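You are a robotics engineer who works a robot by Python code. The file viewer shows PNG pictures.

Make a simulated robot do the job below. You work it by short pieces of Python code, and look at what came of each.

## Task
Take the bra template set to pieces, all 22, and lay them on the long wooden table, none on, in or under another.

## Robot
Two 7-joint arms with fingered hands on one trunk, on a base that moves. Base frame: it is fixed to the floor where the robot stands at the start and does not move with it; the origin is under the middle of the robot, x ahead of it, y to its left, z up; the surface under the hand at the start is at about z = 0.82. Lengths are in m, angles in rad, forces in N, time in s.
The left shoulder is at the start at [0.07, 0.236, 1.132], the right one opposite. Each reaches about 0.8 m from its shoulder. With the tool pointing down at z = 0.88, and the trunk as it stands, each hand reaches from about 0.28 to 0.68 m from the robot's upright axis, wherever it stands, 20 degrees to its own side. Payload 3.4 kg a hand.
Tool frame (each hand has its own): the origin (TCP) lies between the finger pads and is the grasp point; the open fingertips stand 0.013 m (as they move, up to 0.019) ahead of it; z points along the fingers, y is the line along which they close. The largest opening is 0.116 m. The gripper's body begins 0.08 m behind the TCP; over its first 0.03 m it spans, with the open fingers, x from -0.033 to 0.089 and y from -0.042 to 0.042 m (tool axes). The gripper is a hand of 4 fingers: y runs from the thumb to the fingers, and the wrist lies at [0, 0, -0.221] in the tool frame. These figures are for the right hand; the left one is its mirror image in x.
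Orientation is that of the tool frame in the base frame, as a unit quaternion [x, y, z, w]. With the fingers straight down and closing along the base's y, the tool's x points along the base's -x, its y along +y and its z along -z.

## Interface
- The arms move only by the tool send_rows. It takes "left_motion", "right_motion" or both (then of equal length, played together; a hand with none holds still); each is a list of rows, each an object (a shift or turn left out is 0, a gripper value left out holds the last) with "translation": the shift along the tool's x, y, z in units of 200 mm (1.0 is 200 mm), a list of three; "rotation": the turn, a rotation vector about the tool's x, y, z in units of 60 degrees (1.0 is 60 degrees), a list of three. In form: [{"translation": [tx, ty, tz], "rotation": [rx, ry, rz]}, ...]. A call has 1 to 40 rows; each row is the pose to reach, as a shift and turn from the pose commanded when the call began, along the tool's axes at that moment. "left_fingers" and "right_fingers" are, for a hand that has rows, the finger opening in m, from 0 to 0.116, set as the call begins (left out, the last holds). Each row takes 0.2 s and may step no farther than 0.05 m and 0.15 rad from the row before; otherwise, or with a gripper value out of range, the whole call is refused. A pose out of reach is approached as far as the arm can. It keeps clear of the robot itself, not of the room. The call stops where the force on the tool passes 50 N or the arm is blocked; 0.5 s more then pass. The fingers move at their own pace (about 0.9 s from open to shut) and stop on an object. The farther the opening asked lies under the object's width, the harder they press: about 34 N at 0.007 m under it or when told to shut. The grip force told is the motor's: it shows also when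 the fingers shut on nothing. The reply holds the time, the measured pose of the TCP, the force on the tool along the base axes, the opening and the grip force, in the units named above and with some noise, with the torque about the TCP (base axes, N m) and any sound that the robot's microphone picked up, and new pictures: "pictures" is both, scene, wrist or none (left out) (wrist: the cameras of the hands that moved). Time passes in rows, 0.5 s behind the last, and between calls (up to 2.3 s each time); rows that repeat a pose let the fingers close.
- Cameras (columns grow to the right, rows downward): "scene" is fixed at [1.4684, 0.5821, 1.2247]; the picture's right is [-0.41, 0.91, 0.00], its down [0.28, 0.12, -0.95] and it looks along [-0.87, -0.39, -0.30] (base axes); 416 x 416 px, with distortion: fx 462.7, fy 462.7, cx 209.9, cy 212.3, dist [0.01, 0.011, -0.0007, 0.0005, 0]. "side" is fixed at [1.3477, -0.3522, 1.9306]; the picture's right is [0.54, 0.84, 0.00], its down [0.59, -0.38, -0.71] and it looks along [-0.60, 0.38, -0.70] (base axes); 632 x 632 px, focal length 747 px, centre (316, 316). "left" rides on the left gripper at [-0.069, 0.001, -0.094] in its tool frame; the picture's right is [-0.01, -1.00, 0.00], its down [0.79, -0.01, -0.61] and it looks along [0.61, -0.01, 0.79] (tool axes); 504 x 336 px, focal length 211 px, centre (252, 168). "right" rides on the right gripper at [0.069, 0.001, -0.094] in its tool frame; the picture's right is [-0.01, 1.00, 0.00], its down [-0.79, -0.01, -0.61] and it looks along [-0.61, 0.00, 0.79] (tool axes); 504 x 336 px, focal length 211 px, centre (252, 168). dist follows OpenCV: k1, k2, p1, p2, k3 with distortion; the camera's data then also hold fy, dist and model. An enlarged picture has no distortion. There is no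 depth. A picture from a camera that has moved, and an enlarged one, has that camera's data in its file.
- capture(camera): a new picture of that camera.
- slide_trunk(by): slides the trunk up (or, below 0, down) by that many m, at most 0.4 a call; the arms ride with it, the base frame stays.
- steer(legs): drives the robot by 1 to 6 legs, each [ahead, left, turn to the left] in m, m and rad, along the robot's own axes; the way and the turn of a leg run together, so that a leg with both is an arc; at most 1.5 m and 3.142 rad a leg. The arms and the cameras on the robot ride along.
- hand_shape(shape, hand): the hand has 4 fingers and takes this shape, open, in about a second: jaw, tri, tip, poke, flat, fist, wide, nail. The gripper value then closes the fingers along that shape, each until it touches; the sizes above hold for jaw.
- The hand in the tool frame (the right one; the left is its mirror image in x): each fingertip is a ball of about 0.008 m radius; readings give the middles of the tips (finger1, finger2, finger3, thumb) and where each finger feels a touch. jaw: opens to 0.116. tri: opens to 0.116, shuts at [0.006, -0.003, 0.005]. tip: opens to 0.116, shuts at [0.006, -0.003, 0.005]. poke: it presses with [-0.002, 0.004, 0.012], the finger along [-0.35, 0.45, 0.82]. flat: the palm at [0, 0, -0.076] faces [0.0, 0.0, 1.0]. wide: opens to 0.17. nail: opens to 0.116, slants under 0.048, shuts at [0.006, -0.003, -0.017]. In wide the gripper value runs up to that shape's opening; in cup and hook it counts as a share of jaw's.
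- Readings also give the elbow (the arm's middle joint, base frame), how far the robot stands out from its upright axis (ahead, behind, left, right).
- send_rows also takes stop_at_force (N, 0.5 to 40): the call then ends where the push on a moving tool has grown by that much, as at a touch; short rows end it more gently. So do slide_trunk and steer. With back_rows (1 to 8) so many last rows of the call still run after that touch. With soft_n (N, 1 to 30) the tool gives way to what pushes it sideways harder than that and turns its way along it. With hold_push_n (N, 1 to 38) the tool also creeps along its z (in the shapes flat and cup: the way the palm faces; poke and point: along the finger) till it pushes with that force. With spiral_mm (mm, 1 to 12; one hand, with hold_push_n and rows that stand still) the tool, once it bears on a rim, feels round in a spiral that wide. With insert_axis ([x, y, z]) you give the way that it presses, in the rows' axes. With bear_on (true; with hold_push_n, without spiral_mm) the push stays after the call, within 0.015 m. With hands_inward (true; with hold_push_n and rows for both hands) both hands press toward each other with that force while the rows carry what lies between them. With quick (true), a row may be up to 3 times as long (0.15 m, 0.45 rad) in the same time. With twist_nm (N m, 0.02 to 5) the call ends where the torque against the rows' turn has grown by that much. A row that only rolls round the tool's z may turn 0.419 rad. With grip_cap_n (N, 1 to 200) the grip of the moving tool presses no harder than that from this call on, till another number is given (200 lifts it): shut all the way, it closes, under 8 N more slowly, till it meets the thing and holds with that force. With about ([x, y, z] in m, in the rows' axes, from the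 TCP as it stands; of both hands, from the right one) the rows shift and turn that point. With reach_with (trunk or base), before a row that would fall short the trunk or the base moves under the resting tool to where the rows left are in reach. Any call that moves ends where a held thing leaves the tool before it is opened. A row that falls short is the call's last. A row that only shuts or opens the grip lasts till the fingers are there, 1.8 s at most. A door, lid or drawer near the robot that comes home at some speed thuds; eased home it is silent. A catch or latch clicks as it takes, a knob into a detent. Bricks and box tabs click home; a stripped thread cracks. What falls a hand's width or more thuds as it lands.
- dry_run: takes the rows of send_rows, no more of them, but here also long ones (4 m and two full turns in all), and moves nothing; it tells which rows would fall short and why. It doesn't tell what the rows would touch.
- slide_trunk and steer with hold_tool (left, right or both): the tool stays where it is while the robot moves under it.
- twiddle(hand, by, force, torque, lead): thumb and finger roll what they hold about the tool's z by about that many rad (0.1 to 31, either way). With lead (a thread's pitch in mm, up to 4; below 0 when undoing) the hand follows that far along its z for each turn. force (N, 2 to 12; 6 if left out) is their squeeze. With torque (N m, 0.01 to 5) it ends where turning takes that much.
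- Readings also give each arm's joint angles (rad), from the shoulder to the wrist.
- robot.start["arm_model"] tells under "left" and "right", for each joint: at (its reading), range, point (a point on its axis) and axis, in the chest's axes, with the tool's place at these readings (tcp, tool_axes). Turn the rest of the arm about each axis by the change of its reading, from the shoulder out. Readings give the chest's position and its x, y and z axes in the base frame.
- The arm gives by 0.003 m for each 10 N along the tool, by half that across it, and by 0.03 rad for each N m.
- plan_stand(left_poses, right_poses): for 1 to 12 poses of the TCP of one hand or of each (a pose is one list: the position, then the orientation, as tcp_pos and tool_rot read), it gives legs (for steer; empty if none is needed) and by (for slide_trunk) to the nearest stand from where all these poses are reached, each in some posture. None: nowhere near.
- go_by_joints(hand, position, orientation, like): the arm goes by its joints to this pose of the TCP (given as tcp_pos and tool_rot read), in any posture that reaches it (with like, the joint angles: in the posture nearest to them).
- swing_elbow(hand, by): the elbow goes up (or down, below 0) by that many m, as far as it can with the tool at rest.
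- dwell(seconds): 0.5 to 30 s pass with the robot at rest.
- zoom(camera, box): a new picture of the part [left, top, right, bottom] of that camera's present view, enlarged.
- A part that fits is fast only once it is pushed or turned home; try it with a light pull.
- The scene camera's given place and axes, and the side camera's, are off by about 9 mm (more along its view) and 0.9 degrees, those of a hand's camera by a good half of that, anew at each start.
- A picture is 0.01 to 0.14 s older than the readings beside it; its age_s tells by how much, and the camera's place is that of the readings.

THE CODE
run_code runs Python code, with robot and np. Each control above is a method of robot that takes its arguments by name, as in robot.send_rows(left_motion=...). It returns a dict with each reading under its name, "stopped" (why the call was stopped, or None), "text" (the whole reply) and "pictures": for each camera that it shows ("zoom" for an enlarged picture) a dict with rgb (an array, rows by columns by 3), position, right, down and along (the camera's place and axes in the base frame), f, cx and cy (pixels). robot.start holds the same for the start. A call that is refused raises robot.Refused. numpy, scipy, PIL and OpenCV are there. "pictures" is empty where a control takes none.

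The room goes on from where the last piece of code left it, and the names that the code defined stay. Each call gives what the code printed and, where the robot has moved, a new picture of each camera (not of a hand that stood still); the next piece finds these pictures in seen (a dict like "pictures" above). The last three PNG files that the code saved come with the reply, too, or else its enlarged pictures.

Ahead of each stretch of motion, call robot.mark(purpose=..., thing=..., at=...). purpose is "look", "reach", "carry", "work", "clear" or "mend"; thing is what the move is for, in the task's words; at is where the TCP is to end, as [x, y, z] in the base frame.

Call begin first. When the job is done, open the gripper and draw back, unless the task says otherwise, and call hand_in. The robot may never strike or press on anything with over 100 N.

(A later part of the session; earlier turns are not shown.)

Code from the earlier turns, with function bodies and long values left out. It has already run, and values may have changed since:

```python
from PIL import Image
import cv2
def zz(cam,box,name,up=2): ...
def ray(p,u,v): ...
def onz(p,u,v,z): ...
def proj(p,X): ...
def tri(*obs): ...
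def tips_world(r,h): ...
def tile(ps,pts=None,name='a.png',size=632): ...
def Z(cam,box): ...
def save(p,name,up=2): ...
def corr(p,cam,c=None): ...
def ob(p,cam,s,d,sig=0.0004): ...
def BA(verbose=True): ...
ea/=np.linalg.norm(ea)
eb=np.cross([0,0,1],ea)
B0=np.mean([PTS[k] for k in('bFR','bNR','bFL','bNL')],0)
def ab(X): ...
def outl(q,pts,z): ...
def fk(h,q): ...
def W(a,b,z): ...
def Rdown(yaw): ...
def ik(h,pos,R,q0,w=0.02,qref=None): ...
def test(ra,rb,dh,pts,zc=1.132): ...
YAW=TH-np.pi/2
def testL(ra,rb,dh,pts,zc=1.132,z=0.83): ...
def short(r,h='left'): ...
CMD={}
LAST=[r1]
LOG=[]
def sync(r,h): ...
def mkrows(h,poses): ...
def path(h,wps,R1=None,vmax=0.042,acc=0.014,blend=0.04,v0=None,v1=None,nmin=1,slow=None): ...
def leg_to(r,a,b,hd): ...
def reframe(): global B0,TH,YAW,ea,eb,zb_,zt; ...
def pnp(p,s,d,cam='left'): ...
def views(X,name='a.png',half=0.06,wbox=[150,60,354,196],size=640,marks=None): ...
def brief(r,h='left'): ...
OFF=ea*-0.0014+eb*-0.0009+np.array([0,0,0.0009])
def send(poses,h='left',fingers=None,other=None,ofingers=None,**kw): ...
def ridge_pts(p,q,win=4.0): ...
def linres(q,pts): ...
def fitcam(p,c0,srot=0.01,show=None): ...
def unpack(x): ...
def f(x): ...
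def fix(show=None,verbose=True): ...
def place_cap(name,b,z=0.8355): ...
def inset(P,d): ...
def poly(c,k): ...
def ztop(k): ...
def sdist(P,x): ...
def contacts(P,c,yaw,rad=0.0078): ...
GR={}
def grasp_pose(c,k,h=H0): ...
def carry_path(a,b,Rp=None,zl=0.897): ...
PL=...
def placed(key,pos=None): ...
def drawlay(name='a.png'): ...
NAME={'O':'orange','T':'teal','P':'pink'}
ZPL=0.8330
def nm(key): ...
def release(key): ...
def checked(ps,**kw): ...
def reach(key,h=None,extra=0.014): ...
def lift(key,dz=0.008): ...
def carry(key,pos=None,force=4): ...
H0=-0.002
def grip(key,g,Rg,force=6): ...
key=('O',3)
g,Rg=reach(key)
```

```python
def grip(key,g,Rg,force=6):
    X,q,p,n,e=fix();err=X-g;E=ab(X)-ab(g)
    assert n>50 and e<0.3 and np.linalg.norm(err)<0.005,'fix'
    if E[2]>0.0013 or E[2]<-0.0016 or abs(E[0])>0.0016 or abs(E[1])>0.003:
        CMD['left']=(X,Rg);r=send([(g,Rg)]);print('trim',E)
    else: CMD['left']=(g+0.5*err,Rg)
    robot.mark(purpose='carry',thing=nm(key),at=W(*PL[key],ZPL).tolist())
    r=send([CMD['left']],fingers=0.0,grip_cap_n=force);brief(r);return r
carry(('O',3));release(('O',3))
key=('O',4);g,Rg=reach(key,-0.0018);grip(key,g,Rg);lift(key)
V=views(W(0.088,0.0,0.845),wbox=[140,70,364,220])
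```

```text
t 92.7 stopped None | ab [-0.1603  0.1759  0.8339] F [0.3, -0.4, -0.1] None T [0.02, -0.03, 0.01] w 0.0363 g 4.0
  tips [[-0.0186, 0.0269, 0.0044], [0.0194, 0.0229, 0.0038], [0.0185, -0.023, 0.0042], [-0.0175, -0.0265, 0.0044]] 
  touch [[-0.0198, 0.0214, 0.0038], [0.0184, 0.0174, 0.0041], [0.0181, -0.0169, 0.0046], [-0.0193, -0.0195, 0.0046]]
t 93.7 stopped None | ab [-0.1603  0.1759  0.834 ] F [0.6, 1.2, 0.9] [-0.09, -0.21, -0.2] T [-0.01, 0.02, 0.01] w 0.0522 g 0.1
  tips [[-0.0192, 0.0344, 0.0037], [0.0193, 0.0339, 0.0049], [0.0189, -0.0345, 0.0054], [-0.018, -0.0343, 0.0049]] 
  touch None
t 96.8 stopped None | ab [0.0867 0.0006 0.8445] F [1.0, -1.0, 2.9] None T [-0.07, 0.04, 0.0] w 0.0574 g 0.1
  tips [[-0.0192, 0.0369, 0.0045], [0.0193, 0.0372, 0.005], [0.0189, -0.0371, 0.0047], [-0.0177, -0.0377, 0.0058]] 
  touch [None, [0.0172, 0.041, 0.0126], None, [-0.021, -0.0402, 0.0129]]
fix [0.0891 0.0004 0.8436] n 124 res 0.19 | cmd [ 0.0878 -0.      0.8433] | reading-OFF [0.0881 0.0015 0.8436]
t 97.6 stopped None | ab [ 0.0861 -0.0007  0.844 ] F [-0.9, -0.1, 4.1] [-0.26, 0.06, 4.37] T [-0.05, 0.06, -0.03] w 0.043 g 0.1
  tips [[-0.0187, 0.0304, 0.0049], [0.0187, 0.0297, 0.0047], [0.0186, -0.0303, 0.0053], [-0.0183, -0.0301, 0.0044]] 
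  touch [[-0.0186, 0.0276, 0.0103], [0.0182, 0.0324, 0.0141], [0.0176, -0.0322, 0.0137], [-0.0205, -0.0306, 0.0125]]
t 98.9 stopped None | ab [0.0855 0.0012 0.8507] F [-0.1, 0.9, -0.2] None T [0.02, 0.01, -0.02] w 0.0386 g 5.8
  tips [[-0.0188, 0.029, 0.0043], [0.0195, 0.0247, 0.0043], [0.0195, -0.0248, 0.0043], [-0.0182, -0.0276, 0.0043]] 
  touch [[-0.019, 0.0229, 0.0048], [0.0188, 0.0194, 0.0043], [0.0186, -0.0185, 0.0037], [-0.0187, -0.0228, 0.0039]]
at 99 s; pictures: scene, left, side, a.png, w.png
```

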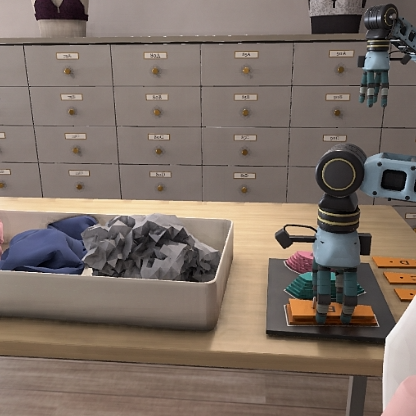

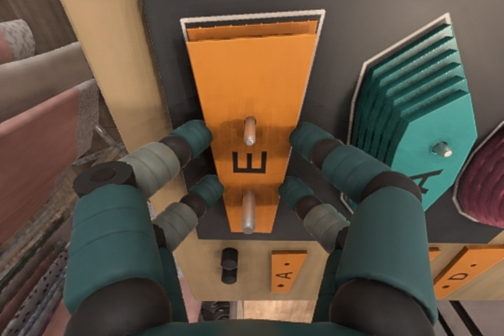

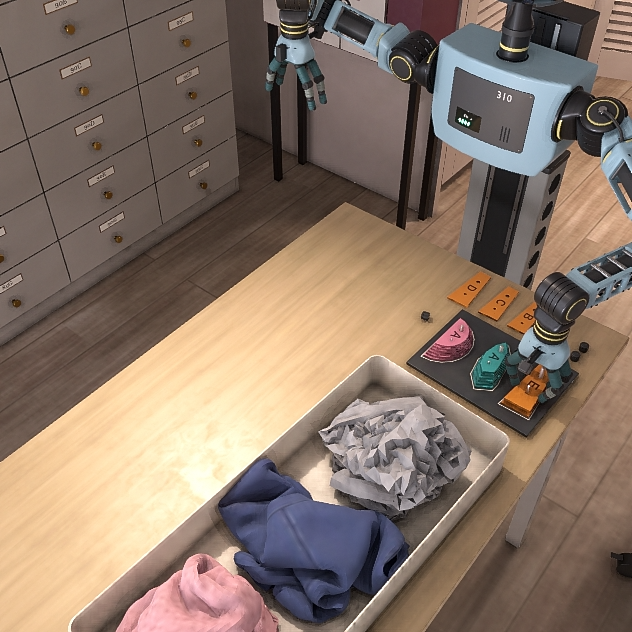

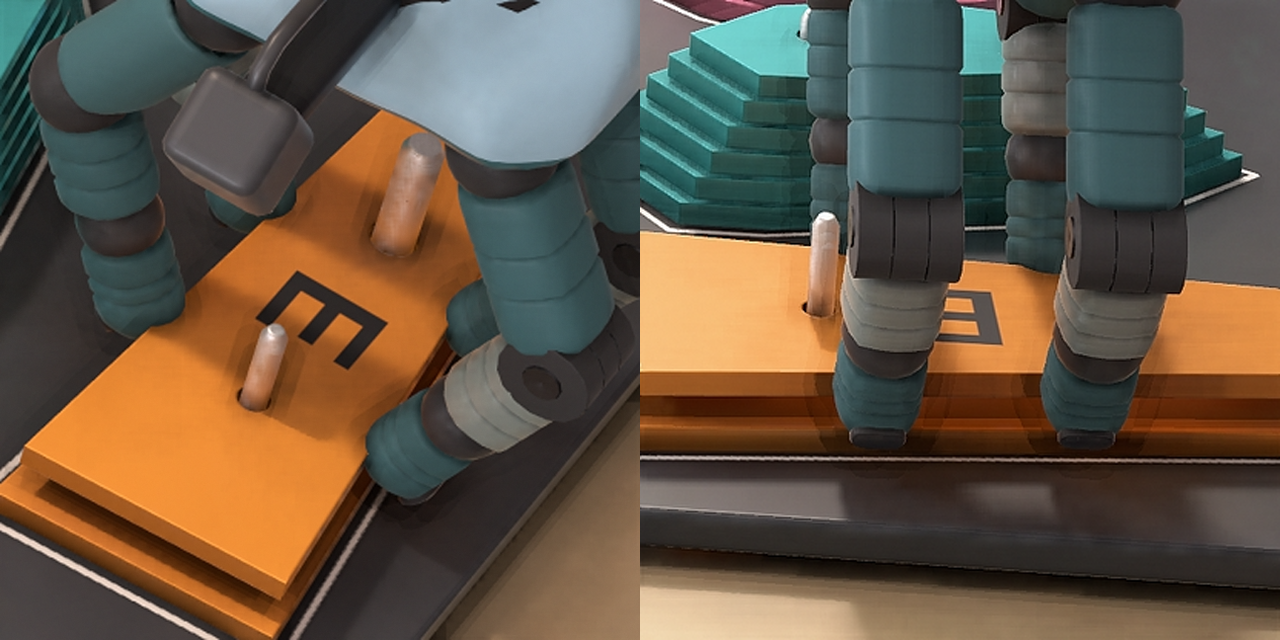

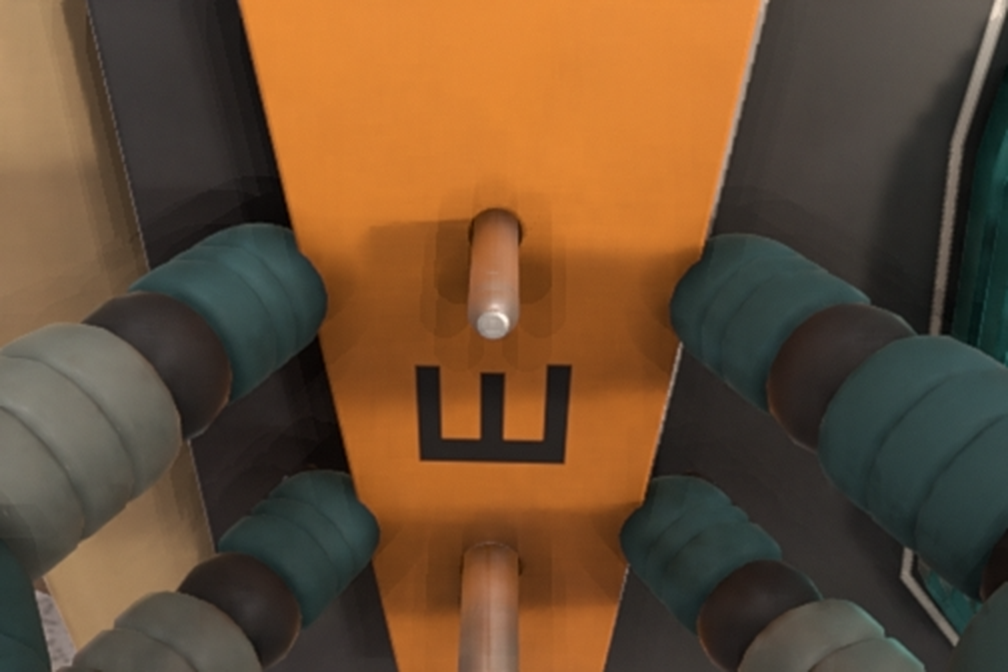

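```python
carry(('O',4));release(('O',4))
key=('O',5);p=ab(CMD['left'][0]);hov=W(0.0878,0.012,0.90)
robot.mark(purpose='reach',thing=nm(key),at=W(0.0878,0.012,0.83).tolist())
ps=path('left',[W(p[0],p[1],0.905),W(0.0878,0.012,0.915),hov],Rdown(YAW+GR[key]['yaw']),blend=[0.045,0.02],vmax=0.045,acc=0.014)
r=checked(ps);brief(r)
r=robot.hand_shape(shape='nail',hand='left');LAST[0]=r;brief(r)
X=fix()[0]
```

```text
t 102.9 stopped None | ab [-0.237   0.1704  0.836 ] F [-0.2, 0.4, -0.3] None T [-0.01, -0.01, -0.03] w 0.0377 g 4.3
  tips [[-0.0189, 0.0293, 0.0054], [0.0195, 0.0247, 0.0043], [0.0183, -0.0245, 0.0051], [-0.0184, -0.0273, 0.0055]] 
  touch [[-0.0186, 0.0224, 0.0055], [0.0175, 0.0188, 0.0039], [0.0176, -0.0186, 0.005], [-0.02, -0.0219, 0.0055]]
t 104.0 stopped None | ab [-0.237   0.1704  0.836 ] F [-0.1, 0.0, 0.7] [0.06, -0.07, -0.29] T [0.02, 0.0, -0.04] w 0.0557 g 0.1
  tips [[-0.019, 0.0361, 0.0052], [0.0197, 0.0359, 0.0049], [0.0187, -0.0359, 0.0044], [-0.018, -0.0356, 0.0054]] 
  touch None
t 106.9 stopped None | ab [0.0859 0.0093 0.9011] F [-0.1, -0.2, 0.1] None T [-0.03, -0.04, 0.0] w 0.0557 g 0.1
  tips [[-0.019, 0.0361, 0.0052], [0.0197, 0.0359, 0.0049], [0.0187, -0.0359, 0.0044], [-0.018, -0.0356, 0.0054]] 
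  touch None
t 107.8 stopped None | ab [0.0857 0.0094 0.9008] F [-0.1, -1.0, -1.1] None T [0.04, -0.02, 0.01] w 0.115 g 0.0
  tips [[-0.0191, 0.0647, 0.005], [0.0194, 0.0653, 0.0047], [0.0195, -0.0653, 0.0049], [-0.0178, -0.0667, 0.0047]] 
  touch None
fix [0.0886 0.0096 0.8994] n 175 res 0.1 | cmd [0.0878 0.012  0.9   ] | reading-OFF [0.0871 0.0103 0.8999]
at 108 s; pictures: scene, left, side
```

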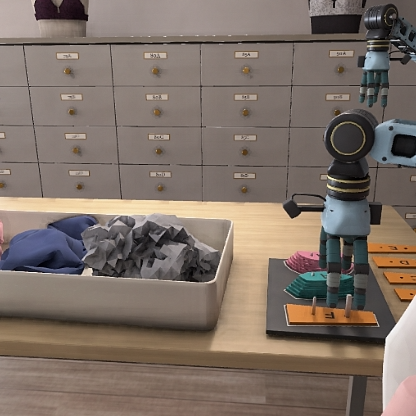

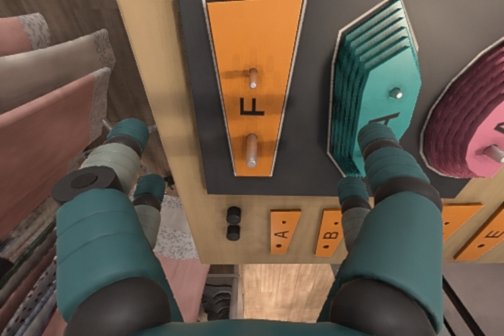

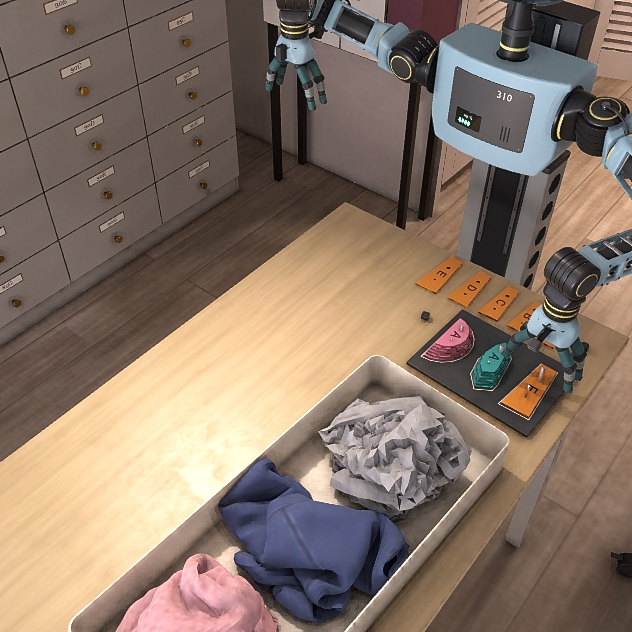

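```python
Rg=CMD['left'][1];CMD['left']=(X,Rg)
ps=path('left',[W(0.0878,0.012,0.882)],vmax=0.006,acc=0.004,nmin=5)
r=send(ps,fingers=0.050);brief(r)
X=fix()[0]
V=views(W(0.088,0.01,0.875),wbox=[100,40,404,243],half=0.075)
```

```text
t 109.4 stopped None | ab [0.0856 0.0129 0.8833] F [0.2, 0.0, 0.6] None T [0.03, -0.01, 0.01] w 0.0506 g 0.2
  tips [[-0.0191, 0.03, -0.0112], [0.0195, 0.0309, -0.0118], [0.0191, -0.03, -0.0119], [-0.0188, -0.0302, -0.0125]] 
  touch None
fix [0.0866 0.0137 0.8827] n 151 res 0.1 | cmd [0.0878 0.012  0.882 ] | reading-OFF [0.087  0.0138 0.8824]
at 109 s; pictures: scene, left, side, a.png, w.png
```

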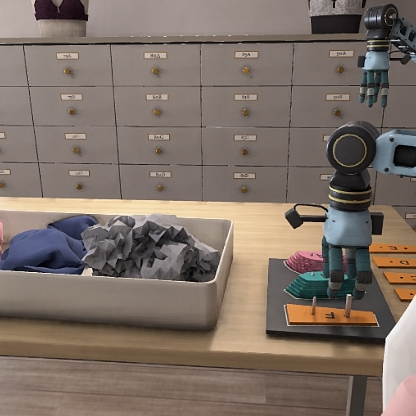

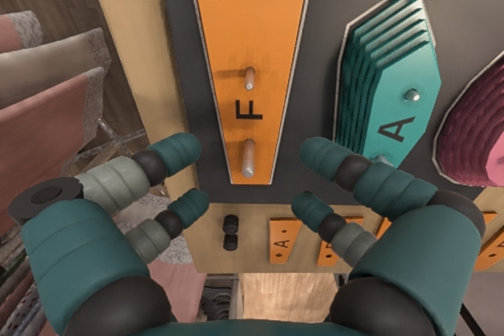

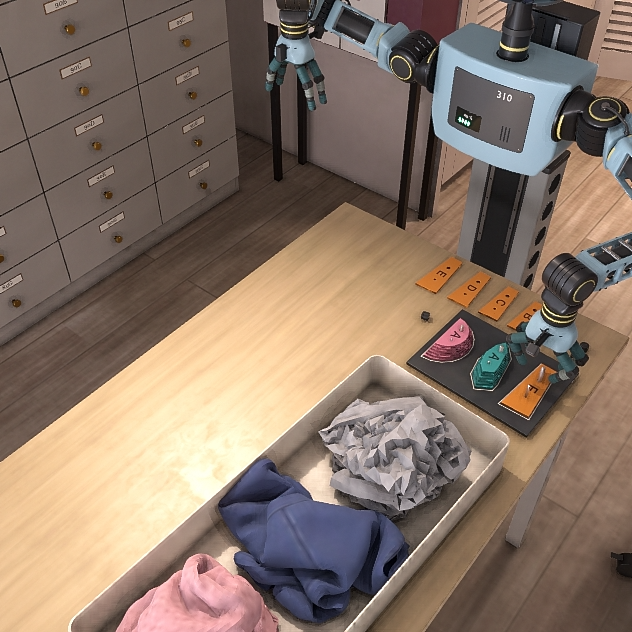

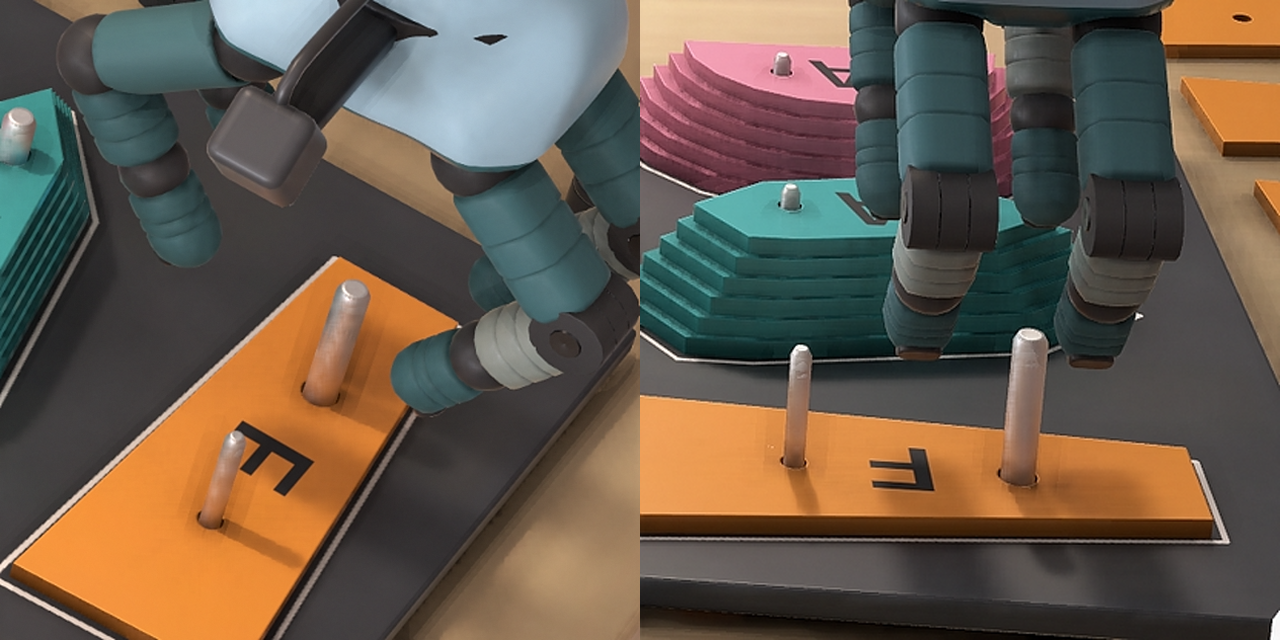

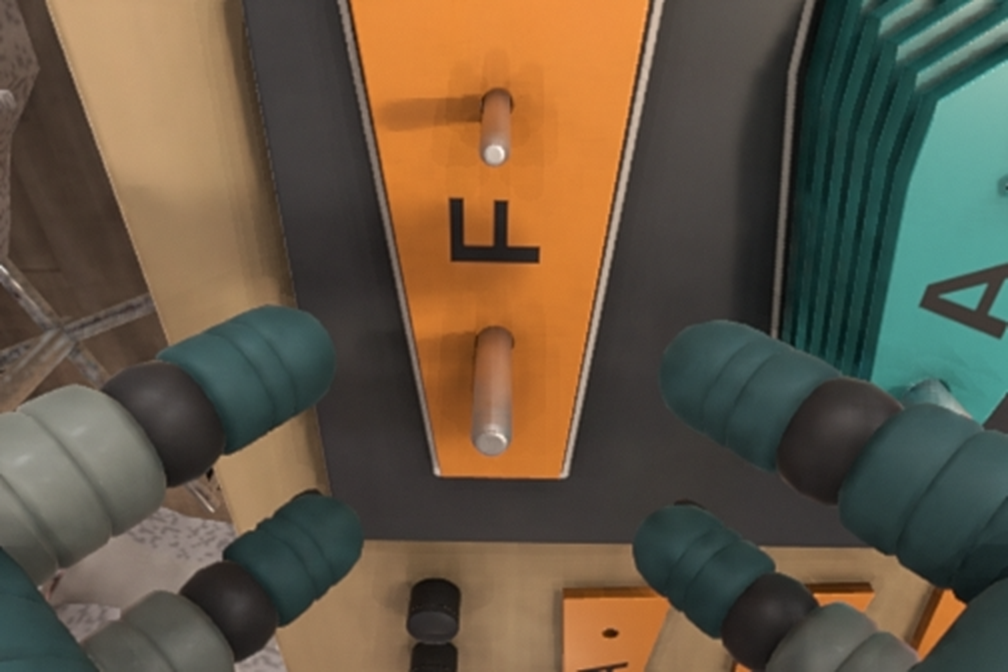

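```python
CMD['left']=(X,Rg)
ps=path('left',[W(0.0875,0.012,0.87),W(0.0875,0.012,0.835)],vmax=0.014,acc=0.006,v1=0.003,blend=0.01)
r=send(ps,fingers=0.057);brief(r)
X=fix()[0]
V=views(W(0.088,0.01,0.845),wbox=[100,40,404,243],half=0.075)
```

```text
t 110.9 stopped None | ab [0.0868 0.0134 0.8349] F [0.8, 0.4, -0.2] None T [-0.01, -0.01, -0.04] w 0.0566 g 0.0
  tips [[-0.0195, 0.0354, -0.008], [0.0186, 0.0359, -0.0081], [0.0195, -0.0366, -0.0079], [-0.0194, -0.0354, -0.0089]] 
  touch None
fix [0.0885 0.0129 0.8341] n 109 res 0.1 | cmd [0.0875 0.012  0.835 ] | reading-OFF [0.0882 0.0143 0.834 ]
at 111 s; pictures: scene, left, side, a.png, w.png
```

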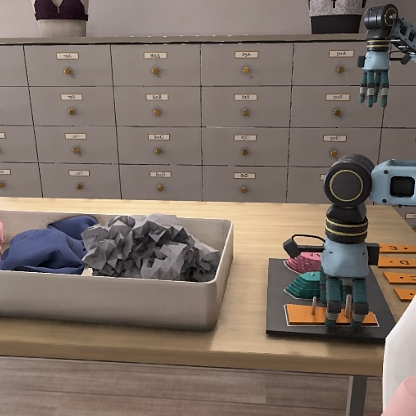

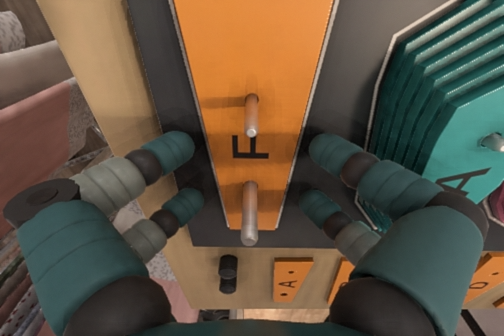

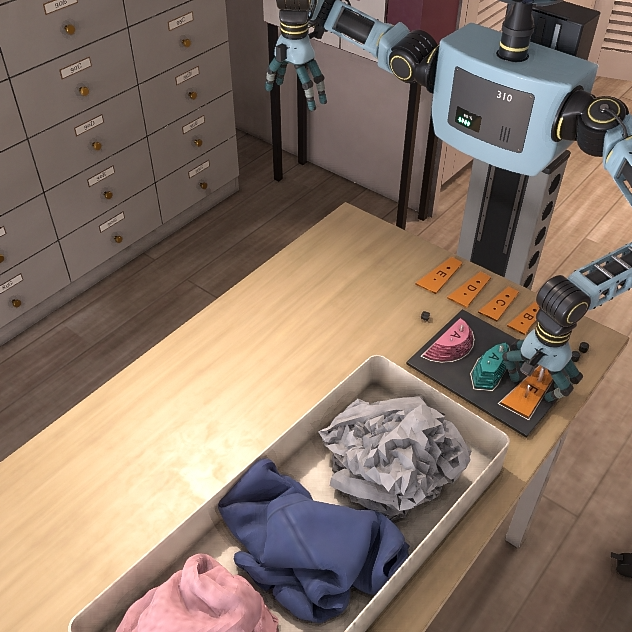

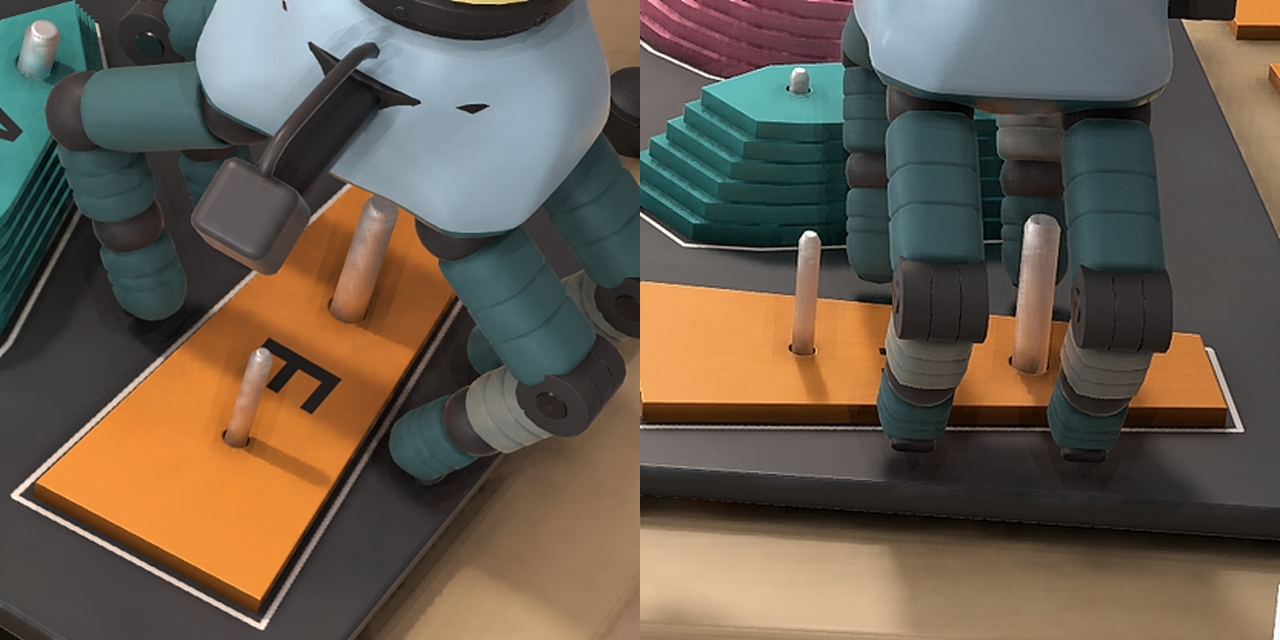

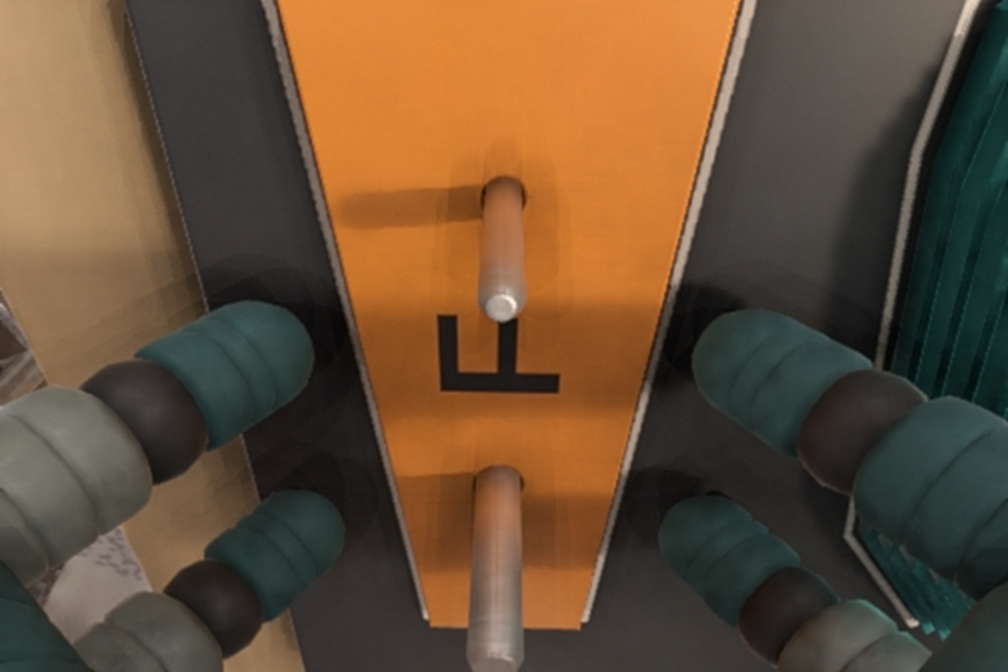

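```python
CMD['left']=(X,Rg)
robot.mark(purpose='carry',thing=nm(key),at=W(*PL[key],0.82).tolist())
ps=[(W(0.0878,0.0125,z),Rg) for z in (0.8325,0.8305,0.829,0.828,0.828,0.828)]
r=send(ps,fingers=0.049,hold_push_n=4);brief(r)
X=fix()[0]
CMD['left']=(X,Rg)
r=send([CMD['left']]*5,fingers=0.0,hold_push_n=4,grip_cap_n=5);brief(r)
X=fix()[0]
V=views(W(0.088,0.01,0.845),wbox=[100,40,404,243],half=0.06)
```

```text
t 112.6 stopped None | ab [0.0854 0.013  0.8268] F [-0.5, -0.5, 1.0] [0.02, -0.2, 1.23] T [-0.03, -0.01, 0.01] w 0.0491 g 0.0
  tips [[-0.0183, 0.029, -0.0133], [0.0192, 0.0286, -0.0134], [0.0192, -0.0289, -0.0129], [-0.0191, -0.0289, -0.0123]] 
  touch [None, None, None, [-0.0201, -0.0286, -0.005]]
fix [0.0874 0.0126 0.8272] n 87 res 0.1 | cmd [0.0878 0.0125 0.828 ] | reading-OFF [0.0868 0.0139 0.8259]
t 114.5 stopped None | ab [0.0854 0.0131 0.8261] F [1.1, 0.7, 4.6] [0.49, 0.1, 4.5] T [-0.05, -0.08, 0.04] w 0.0314 g 5.4
  tips [[-0.0192, 0.0252, -0.0158], [0.0193, 0.021, -0.0172], [0.0193, -0.0207, -0.0177], [-0.0185, -0.0242, -0.0171]] 
  touch [[-0.0199, 0.0228, -0.0086], [0.0144, 0.0196, -0.0087], [0.0152, -0.0203, -0.009], [-0.0211, -0.0228, -0.0088]]
fix [0.0871 0.0128 0.8256] n 85 res 0.14 | cmd [0.0874 0.0126 0.8272] | reading-OFF [0.0868 0.014  0.8252]
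at 115 s; pictures: scene, left, side, a.png, w.png
```

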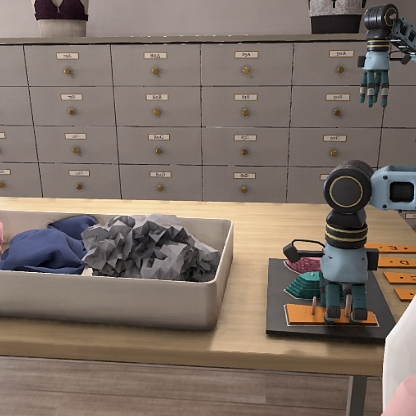

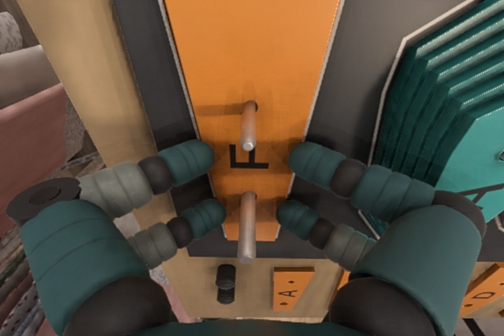

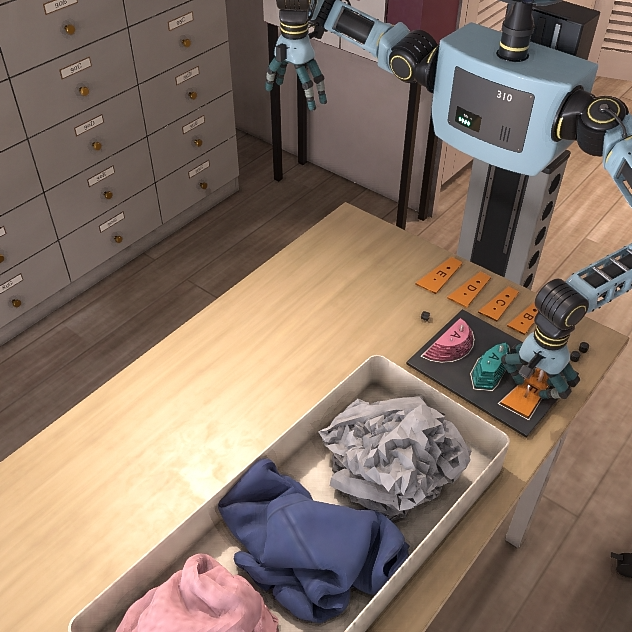

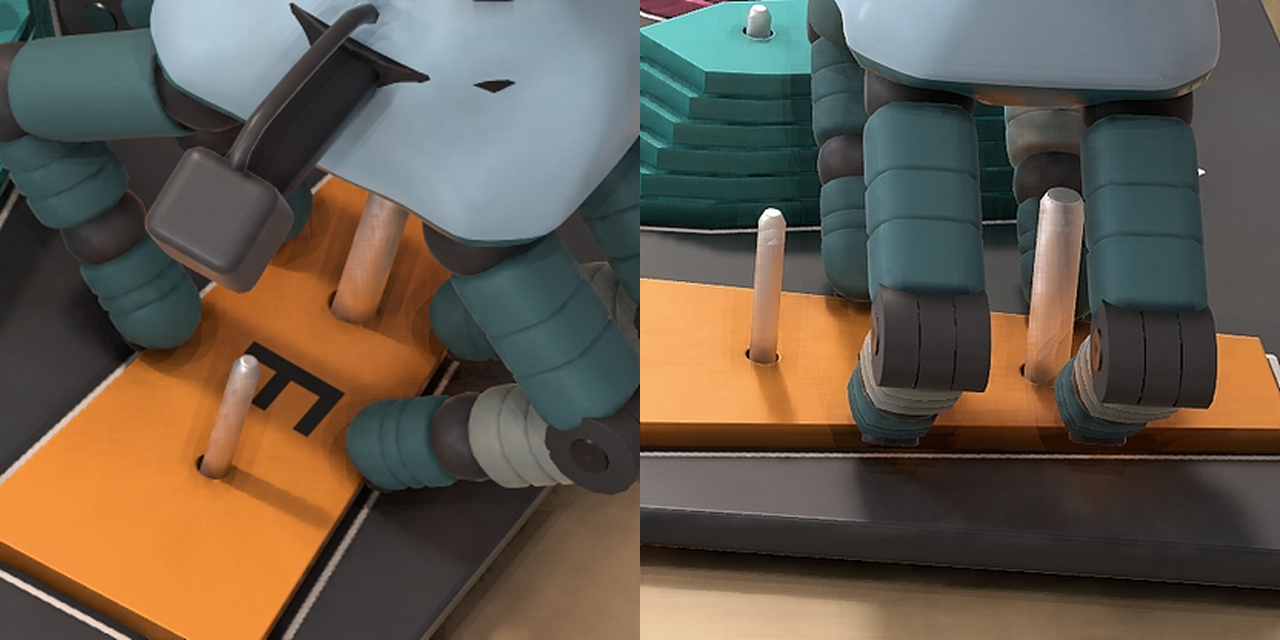

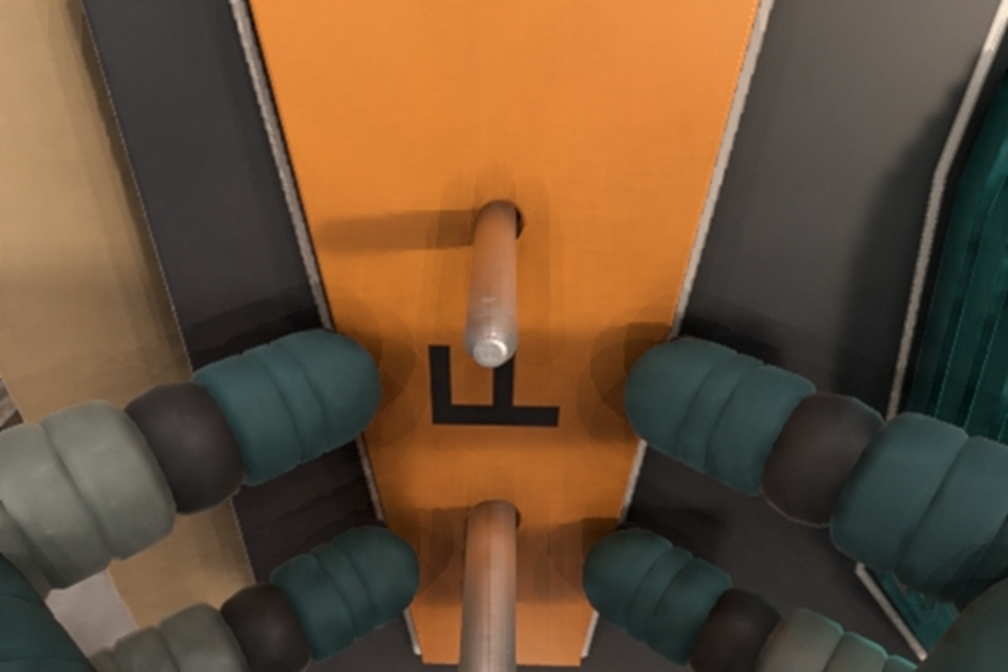

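```python
CMD['left']=(X+[0,0,-0.001],Rg)
ps=[(X+[0,0,z],Rg) for z in (0.002,0.006,0.012)]
r=send(ps);brief(r)
V=views(W(0.088,0.01,0.85),wbox=[100,40,404,243],half=0.06)
```

```text
t 115.7 stopped None | ab [0.0861 0.0154 0.8381] F [-0.6, 0.0, -0.4] None T [0.03, 0.01, -0.01] w 0.0316 g 4.7
  tips [[-0.0192, 0.0252, -0.0158], [0.0193, 0.021, -0.0172], [0.0193, -0.0207, -0.0177], [-0.0185, -0.0242, -0.0171]] 
  touch [[-0.0209, 0.0231, -0.007], [0.0141, 0.0196, -0.0081], [0.0155, -0.0199, -0.0091], [-0.0228, -0.0232, -0.0073]]
at 116 s; pictures: scene, left, side, a.png, w.png
```

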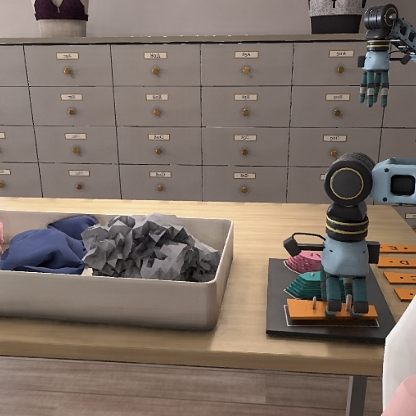

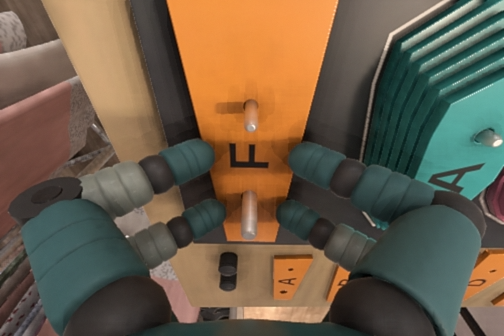

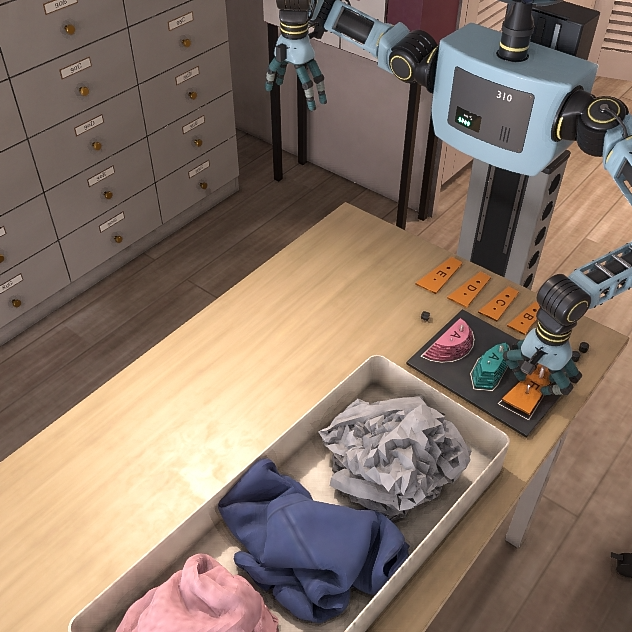

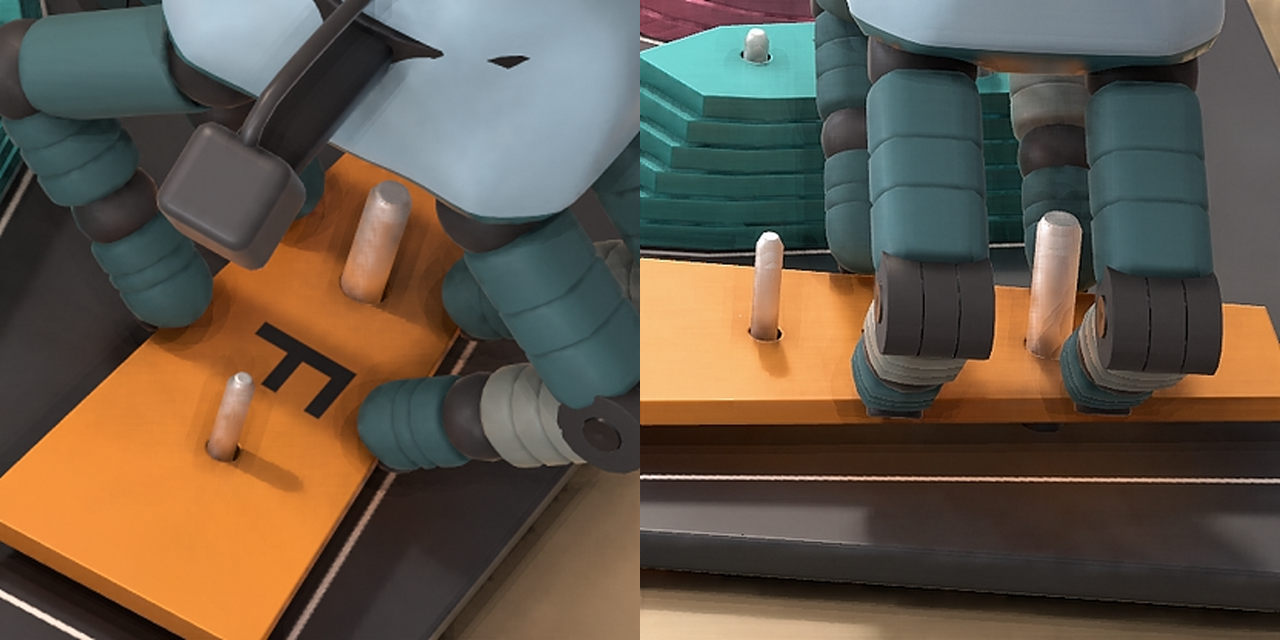

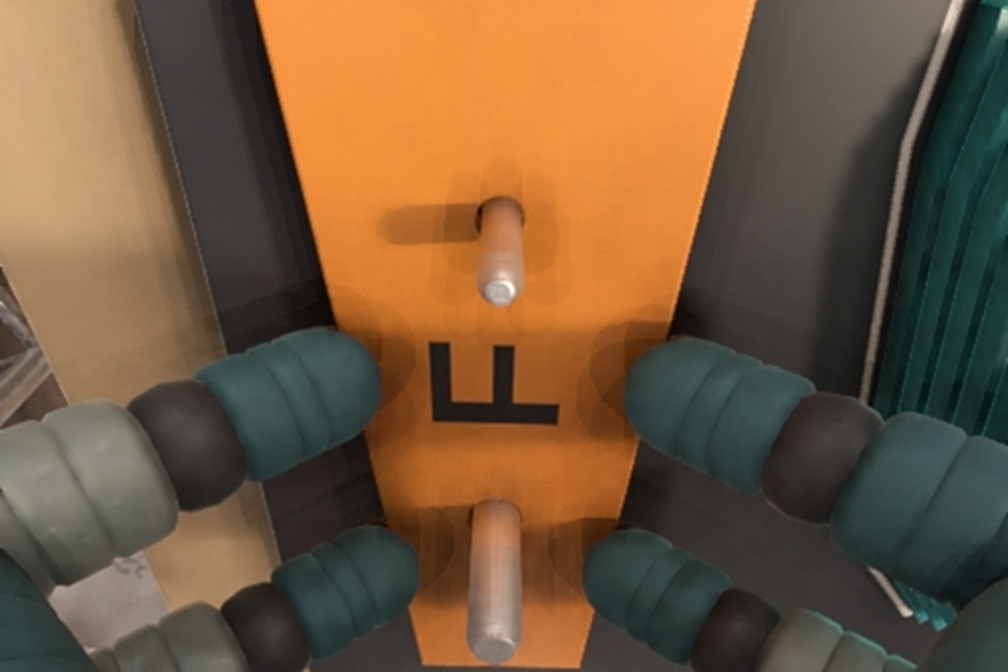

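```python
def carry_nail(key,db,zplace,force=5,da=0.0):
    a,b=PL[key];p=ab(CMD['left'][0]);tg=W(a+da,b+db,zplace);zl=0.880;up=zl-p[2]
    ps=path('left',[W(p[0],p[1],zl+0.022),W(a+da,b+db,zl+0.006),tg],None,blend=[0.022,0.04],vmax=0.04,acc=0.012,v0=0.004,v1=0.002,slow=(max(0,up-0.008),0.009,0.003,0.004))
    r=checked(ps,grip_cap_n=force);brief(r);return r
carry_nail(key,0.0128,0.8143)
V=views(W(*PL[key],0.83),wbox=[100,40,404,243],half=0.09)
```

```text
off the line by [ 0.0032 -0.0031 -0.0002]
t 119.9 stopped stopped in row 20 (left hand): the held thing left the tool; the commanded pose is now the measured one | ab [-0.3173  0.1786  0.8479] F [-0.8, 0.0, 0.0] None T [-0.01, 0.01, 0.02] w 0.0276 g 4.6
  tips [[-0.0185, 0.0231, -0.0173], [0.0189, 0.018, -0.0189], [0.0191, -0.017, -0.0185], [-0.0189, -0.0228, -0.0187]] 
  touch None
   ['stopped in row 20 (left hand): the held thing left the tool; the commanded pose is now the measured one']
Traceback (most recent call last):
  File "code57", line 6, in <module>
    carry_nail(key,0.0128,0.8143)
    ~~~~~~~~~~^^^^^^^^^^^^^^^^^^^
  File "code57", line 5, in carry_nail
    r=checked(ps,grip_cap_n=force);brief(r);return r
  File "code48", line 11, in checked
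    if r['stopped'] or 'out of reach' in r['text']: brief(r);raise RuntimeError('stopped')
                                                             ^^^^^^^^^^^^^^^^^^^^^^^^^^^^^
RuntimeError: stopped
at 120 s; pictures: scene, left, side
```

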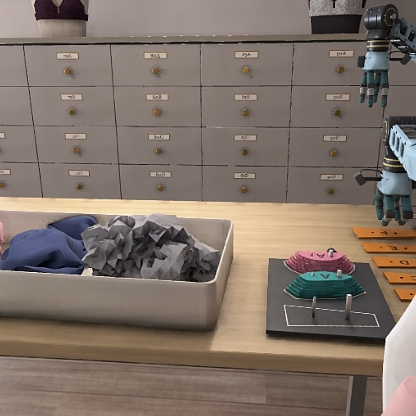

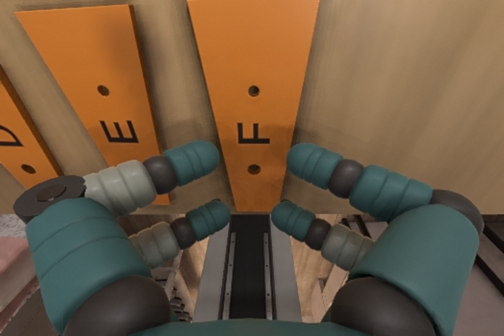

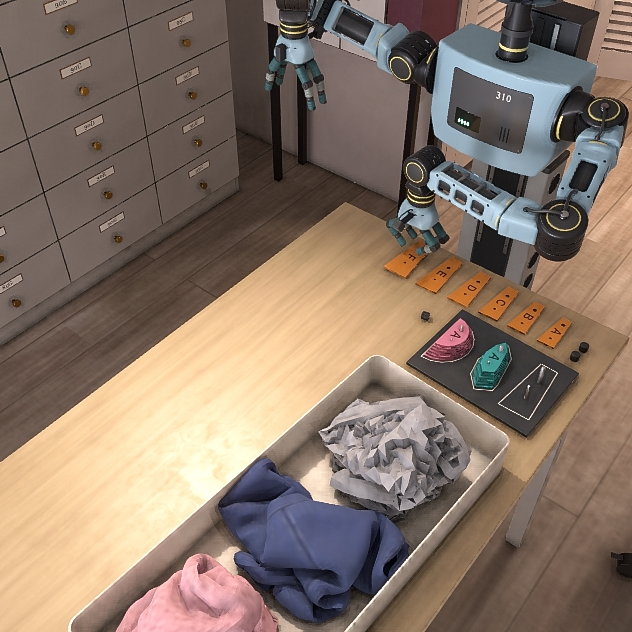

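```python
def topview(name='a.png',a0=-0.62,a1=0.22,b0=-0.25,b1=0.30,z=0.824,ppm=1700,boxes=None,plan=True):
    A,B=np.meshgrid(a0+np.arange(int((a1-a0)*ppm))/ppm,b1-np.arange(int((b1-b0)*ppm))/ppm)
    Xw=B0+A.reshape(-1,1)*ea+B.reshape(-1,1)*eb+[0,0,z]
    out=np.zeros(A.shape+(3,),np.uint8)
    for box in boxes or [[220,190,430,400],[420,190,630,400],[220,300,430,510],[420,290,630,500]]:
        q=corr(Z('side',box),'side');uv=(proj(q,Xw)-0.5).reshape(A.shape+(2,)).astype(np.float32)
        m=(uv[...,0]>0)&(uv[...,0]<631)&(uv[...,1]>0)&(uv[...,1]<631)
        out[m]=cv2.remap(q['rgb'],uv[...,0],uv[...,1],cv2.INTER_CUBIC)[m]
    if plan:
        for key in PL:
            P=placed(key);cv2.polylines(out,[(np.c_[(P[:,0]-a0)*ppm,(b1-P[:,1])*ppm]).astype(np.int32)],True,(0,0,255),1,cv2.LINE_AA)
    Image.fromarray(out).save(name)
topview()
qq=corr(seen['left'],'left')
print([ab(onz(qq,u,v,0.824)).round(4) for u,v in((233,211),(277,211),(254,91),(254,169))],ab(onz(qq,400,213,0.819)))
print([(round(l[0]['time'],1),l[0]['left_grasp_force']) for l in LOG[-4:]])
```

```text
[array([-0.3004,  0.242 ,  0.824 ]), array([-0.3369,  0.2406,  0.824 ]), array([-0.3156,  0.1433,  0.824 ]), array([-0.3168,  0.1973,  0.824 ])] [-0.4427  0.2447  0.819 ]
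[(112.6, 0.0), (114.5, 5.4), (115.7, 4.7), (119.9, 4.6)]
at 121 s; pictures: a.png
```

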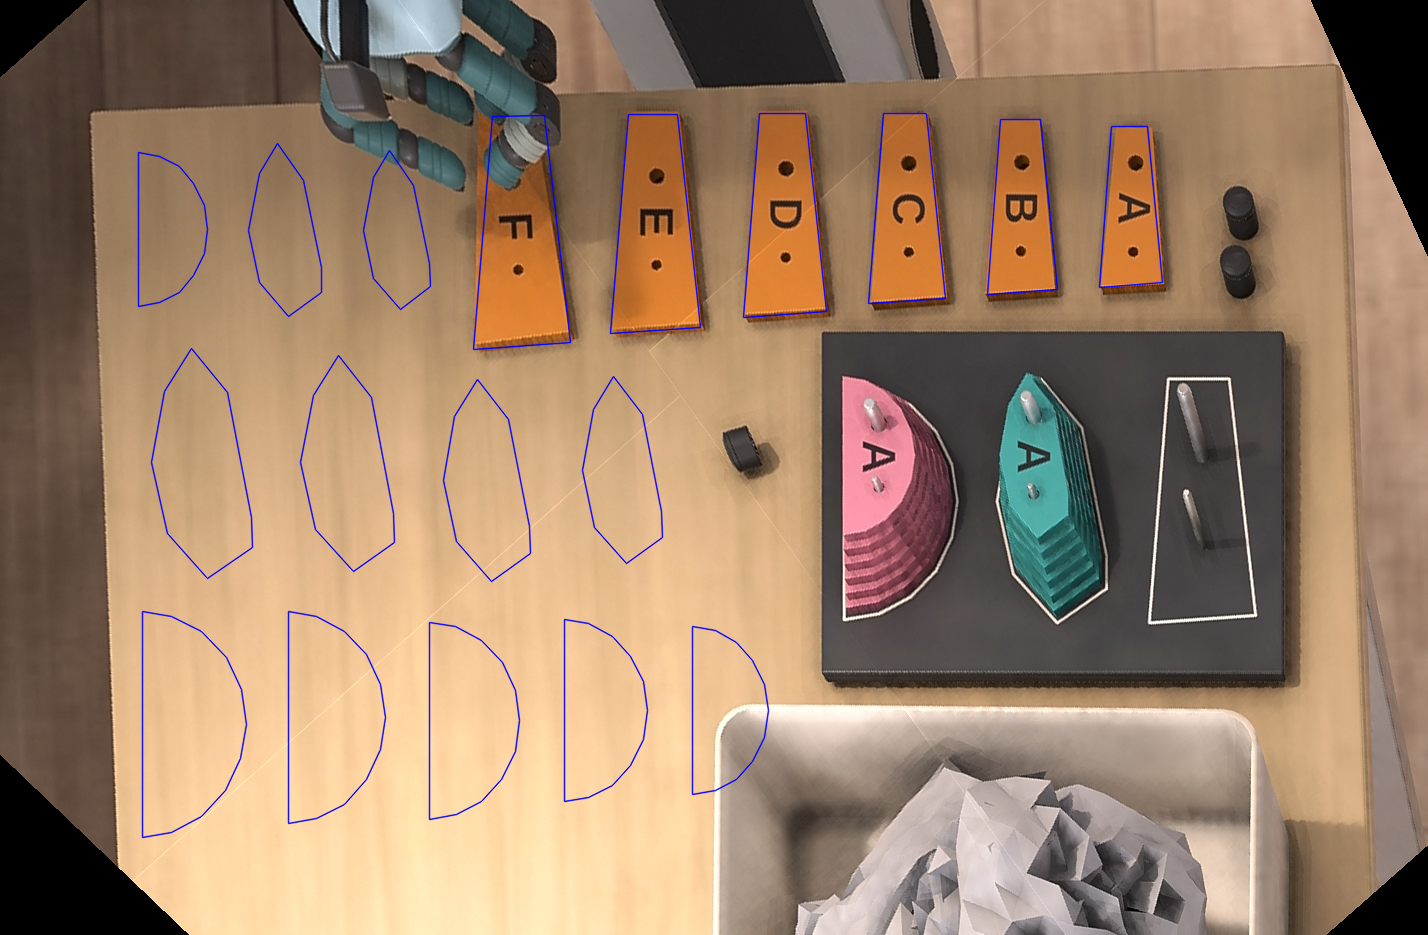

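```python
CMD['left']=(np.array(LAST[0]['left_tcp_pos'])-OFF,Rg)
for k in range(1,6): PL['P',k]=(PL['P',k][0]+0.004,PL['P',k][1])
PL['P',1]=(PL['P',1][0],-0.124);PL['T',0]=(-0.390,0.165);PL['T',1]=(-0.455,0.165)
def to_hover(key,shape,z=0.905,db=0.0,zup=0.905):
    g,Rg=grasp_pose(*key,H0);p=ab(CMD['left'][0]);hov=np.r_[g[:2],z]+eb*db
    robot.mark(purpose='reach',thing=nm(key),at=(g+eb*db).tolist())
    ps=path('left',[W(p[0],p[1],zup),hov],Rg,blend=[0.045],vmax=0.045,acc=0.014)
    r=checked(ps);brief(r)
    if shape:
        r=robot.hand_shape(shape=shape,hand='left');LAST[0]=r
    X=fix()[0];CMD['left']=(X,Rg)
    return g,Rg
key=('T',0);g,Rg=to_hover(key,'jaw')
ps=path('left',[g+[0,0,0.03],g],Rg,blend=0.01,vmax=0.012,acc=0.005,v1=0.003);print(len(ps))
r=send(ps,fingers=GR[key]['w']+0.022);brief(r)
grip(key,g,Rg);lift(key)
V=views(W(0.0,0.0,0.86),wbox=[140,70,364,220])
```

```text
t 123.8 stopped None | ab [-0.0019 -0.0052  0.906 ] F [0.3, -0.3, 1.3] None T [-0.01, 0.03, 0.0] w 0.0002 g 5.1
  tips [[-0.0188, 0.0057, -0.0186], [0.0195, 0.0056, -0.0164], [0.0189, -0.0066, -0.0161], [-0.0188, -0.006, -0.0175]] 
  touch None
fix [-0.0009 -0.0054  0.9047] n 215 res 0.11 | cmd [0.0001 0.     0.905 ] | reading-OFF [-0.0007 -0.0043  0.905 ]
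6
t 126.5 stopped None | ab [-0.0008  0.0008  0.8641] F [-0.1, -0.4, 0.1] None T [-0.02, 0.02, 0.01] w 0.0556 g 0.0
  tips [[-0.0195, 0.0349, 0.004], [0.0192, 0.0359, 0.0051], [0.0183, -0.0363, 0.0057], [-0.0191, -0.036, 0.0033]] 
  touch None
fix [0.0013 0.0006 0.8632] n 180 res 0.19 | cmd [0.0001 0.     0.8626] | reading-OFF [0.0006 0.0017 0.8632]
t 128.2 stopped None | ab [-0.001   0.0014  0.8653] F [-0.5, -0.3, 1.6] [-0.23, -0.07, 0.43] T [-0.02, 0.04, 0.04] w 0.0315 g 5.0
  tips [[-0.0189, 0.0219, 0.0034], [0.0196, 0.0202, 0.0041], [0.0182, -0.021, 0.0047], [-0.0196, -0.0255, 0.0038]] 
  touch [[-0.0193, 0.0171, 0.0071], [0.0187, 0.015, 0.0071], [0.0177, -0.0162, 0.0064], [-0.0178, -0.0191, 0.0058]]
t 129.6 stopped None | ab [-0.0002  0.0023  0.8716] F [-0.2, 0.2, -0.2] None T [0.0, -0.01, -0.01] w 0.0305 g 5.5
  tips [[-0.0191, 0.0212, 0.004], [0.0201, 0.0189, 0.0045], [0.0186, -0.0201, 0.0043], [-0.0187, -0.024, 0.0039]] 
  touch [[-0.0185, 0.0151, 0.0037], [0.0181, 0.0137, 0.0042], [0.0167, -0.0147, 0.004], [-0.0185, -0.0176, 0.0048]]
at 130 s; pictures: scene, left, side, a.png, w.png
```

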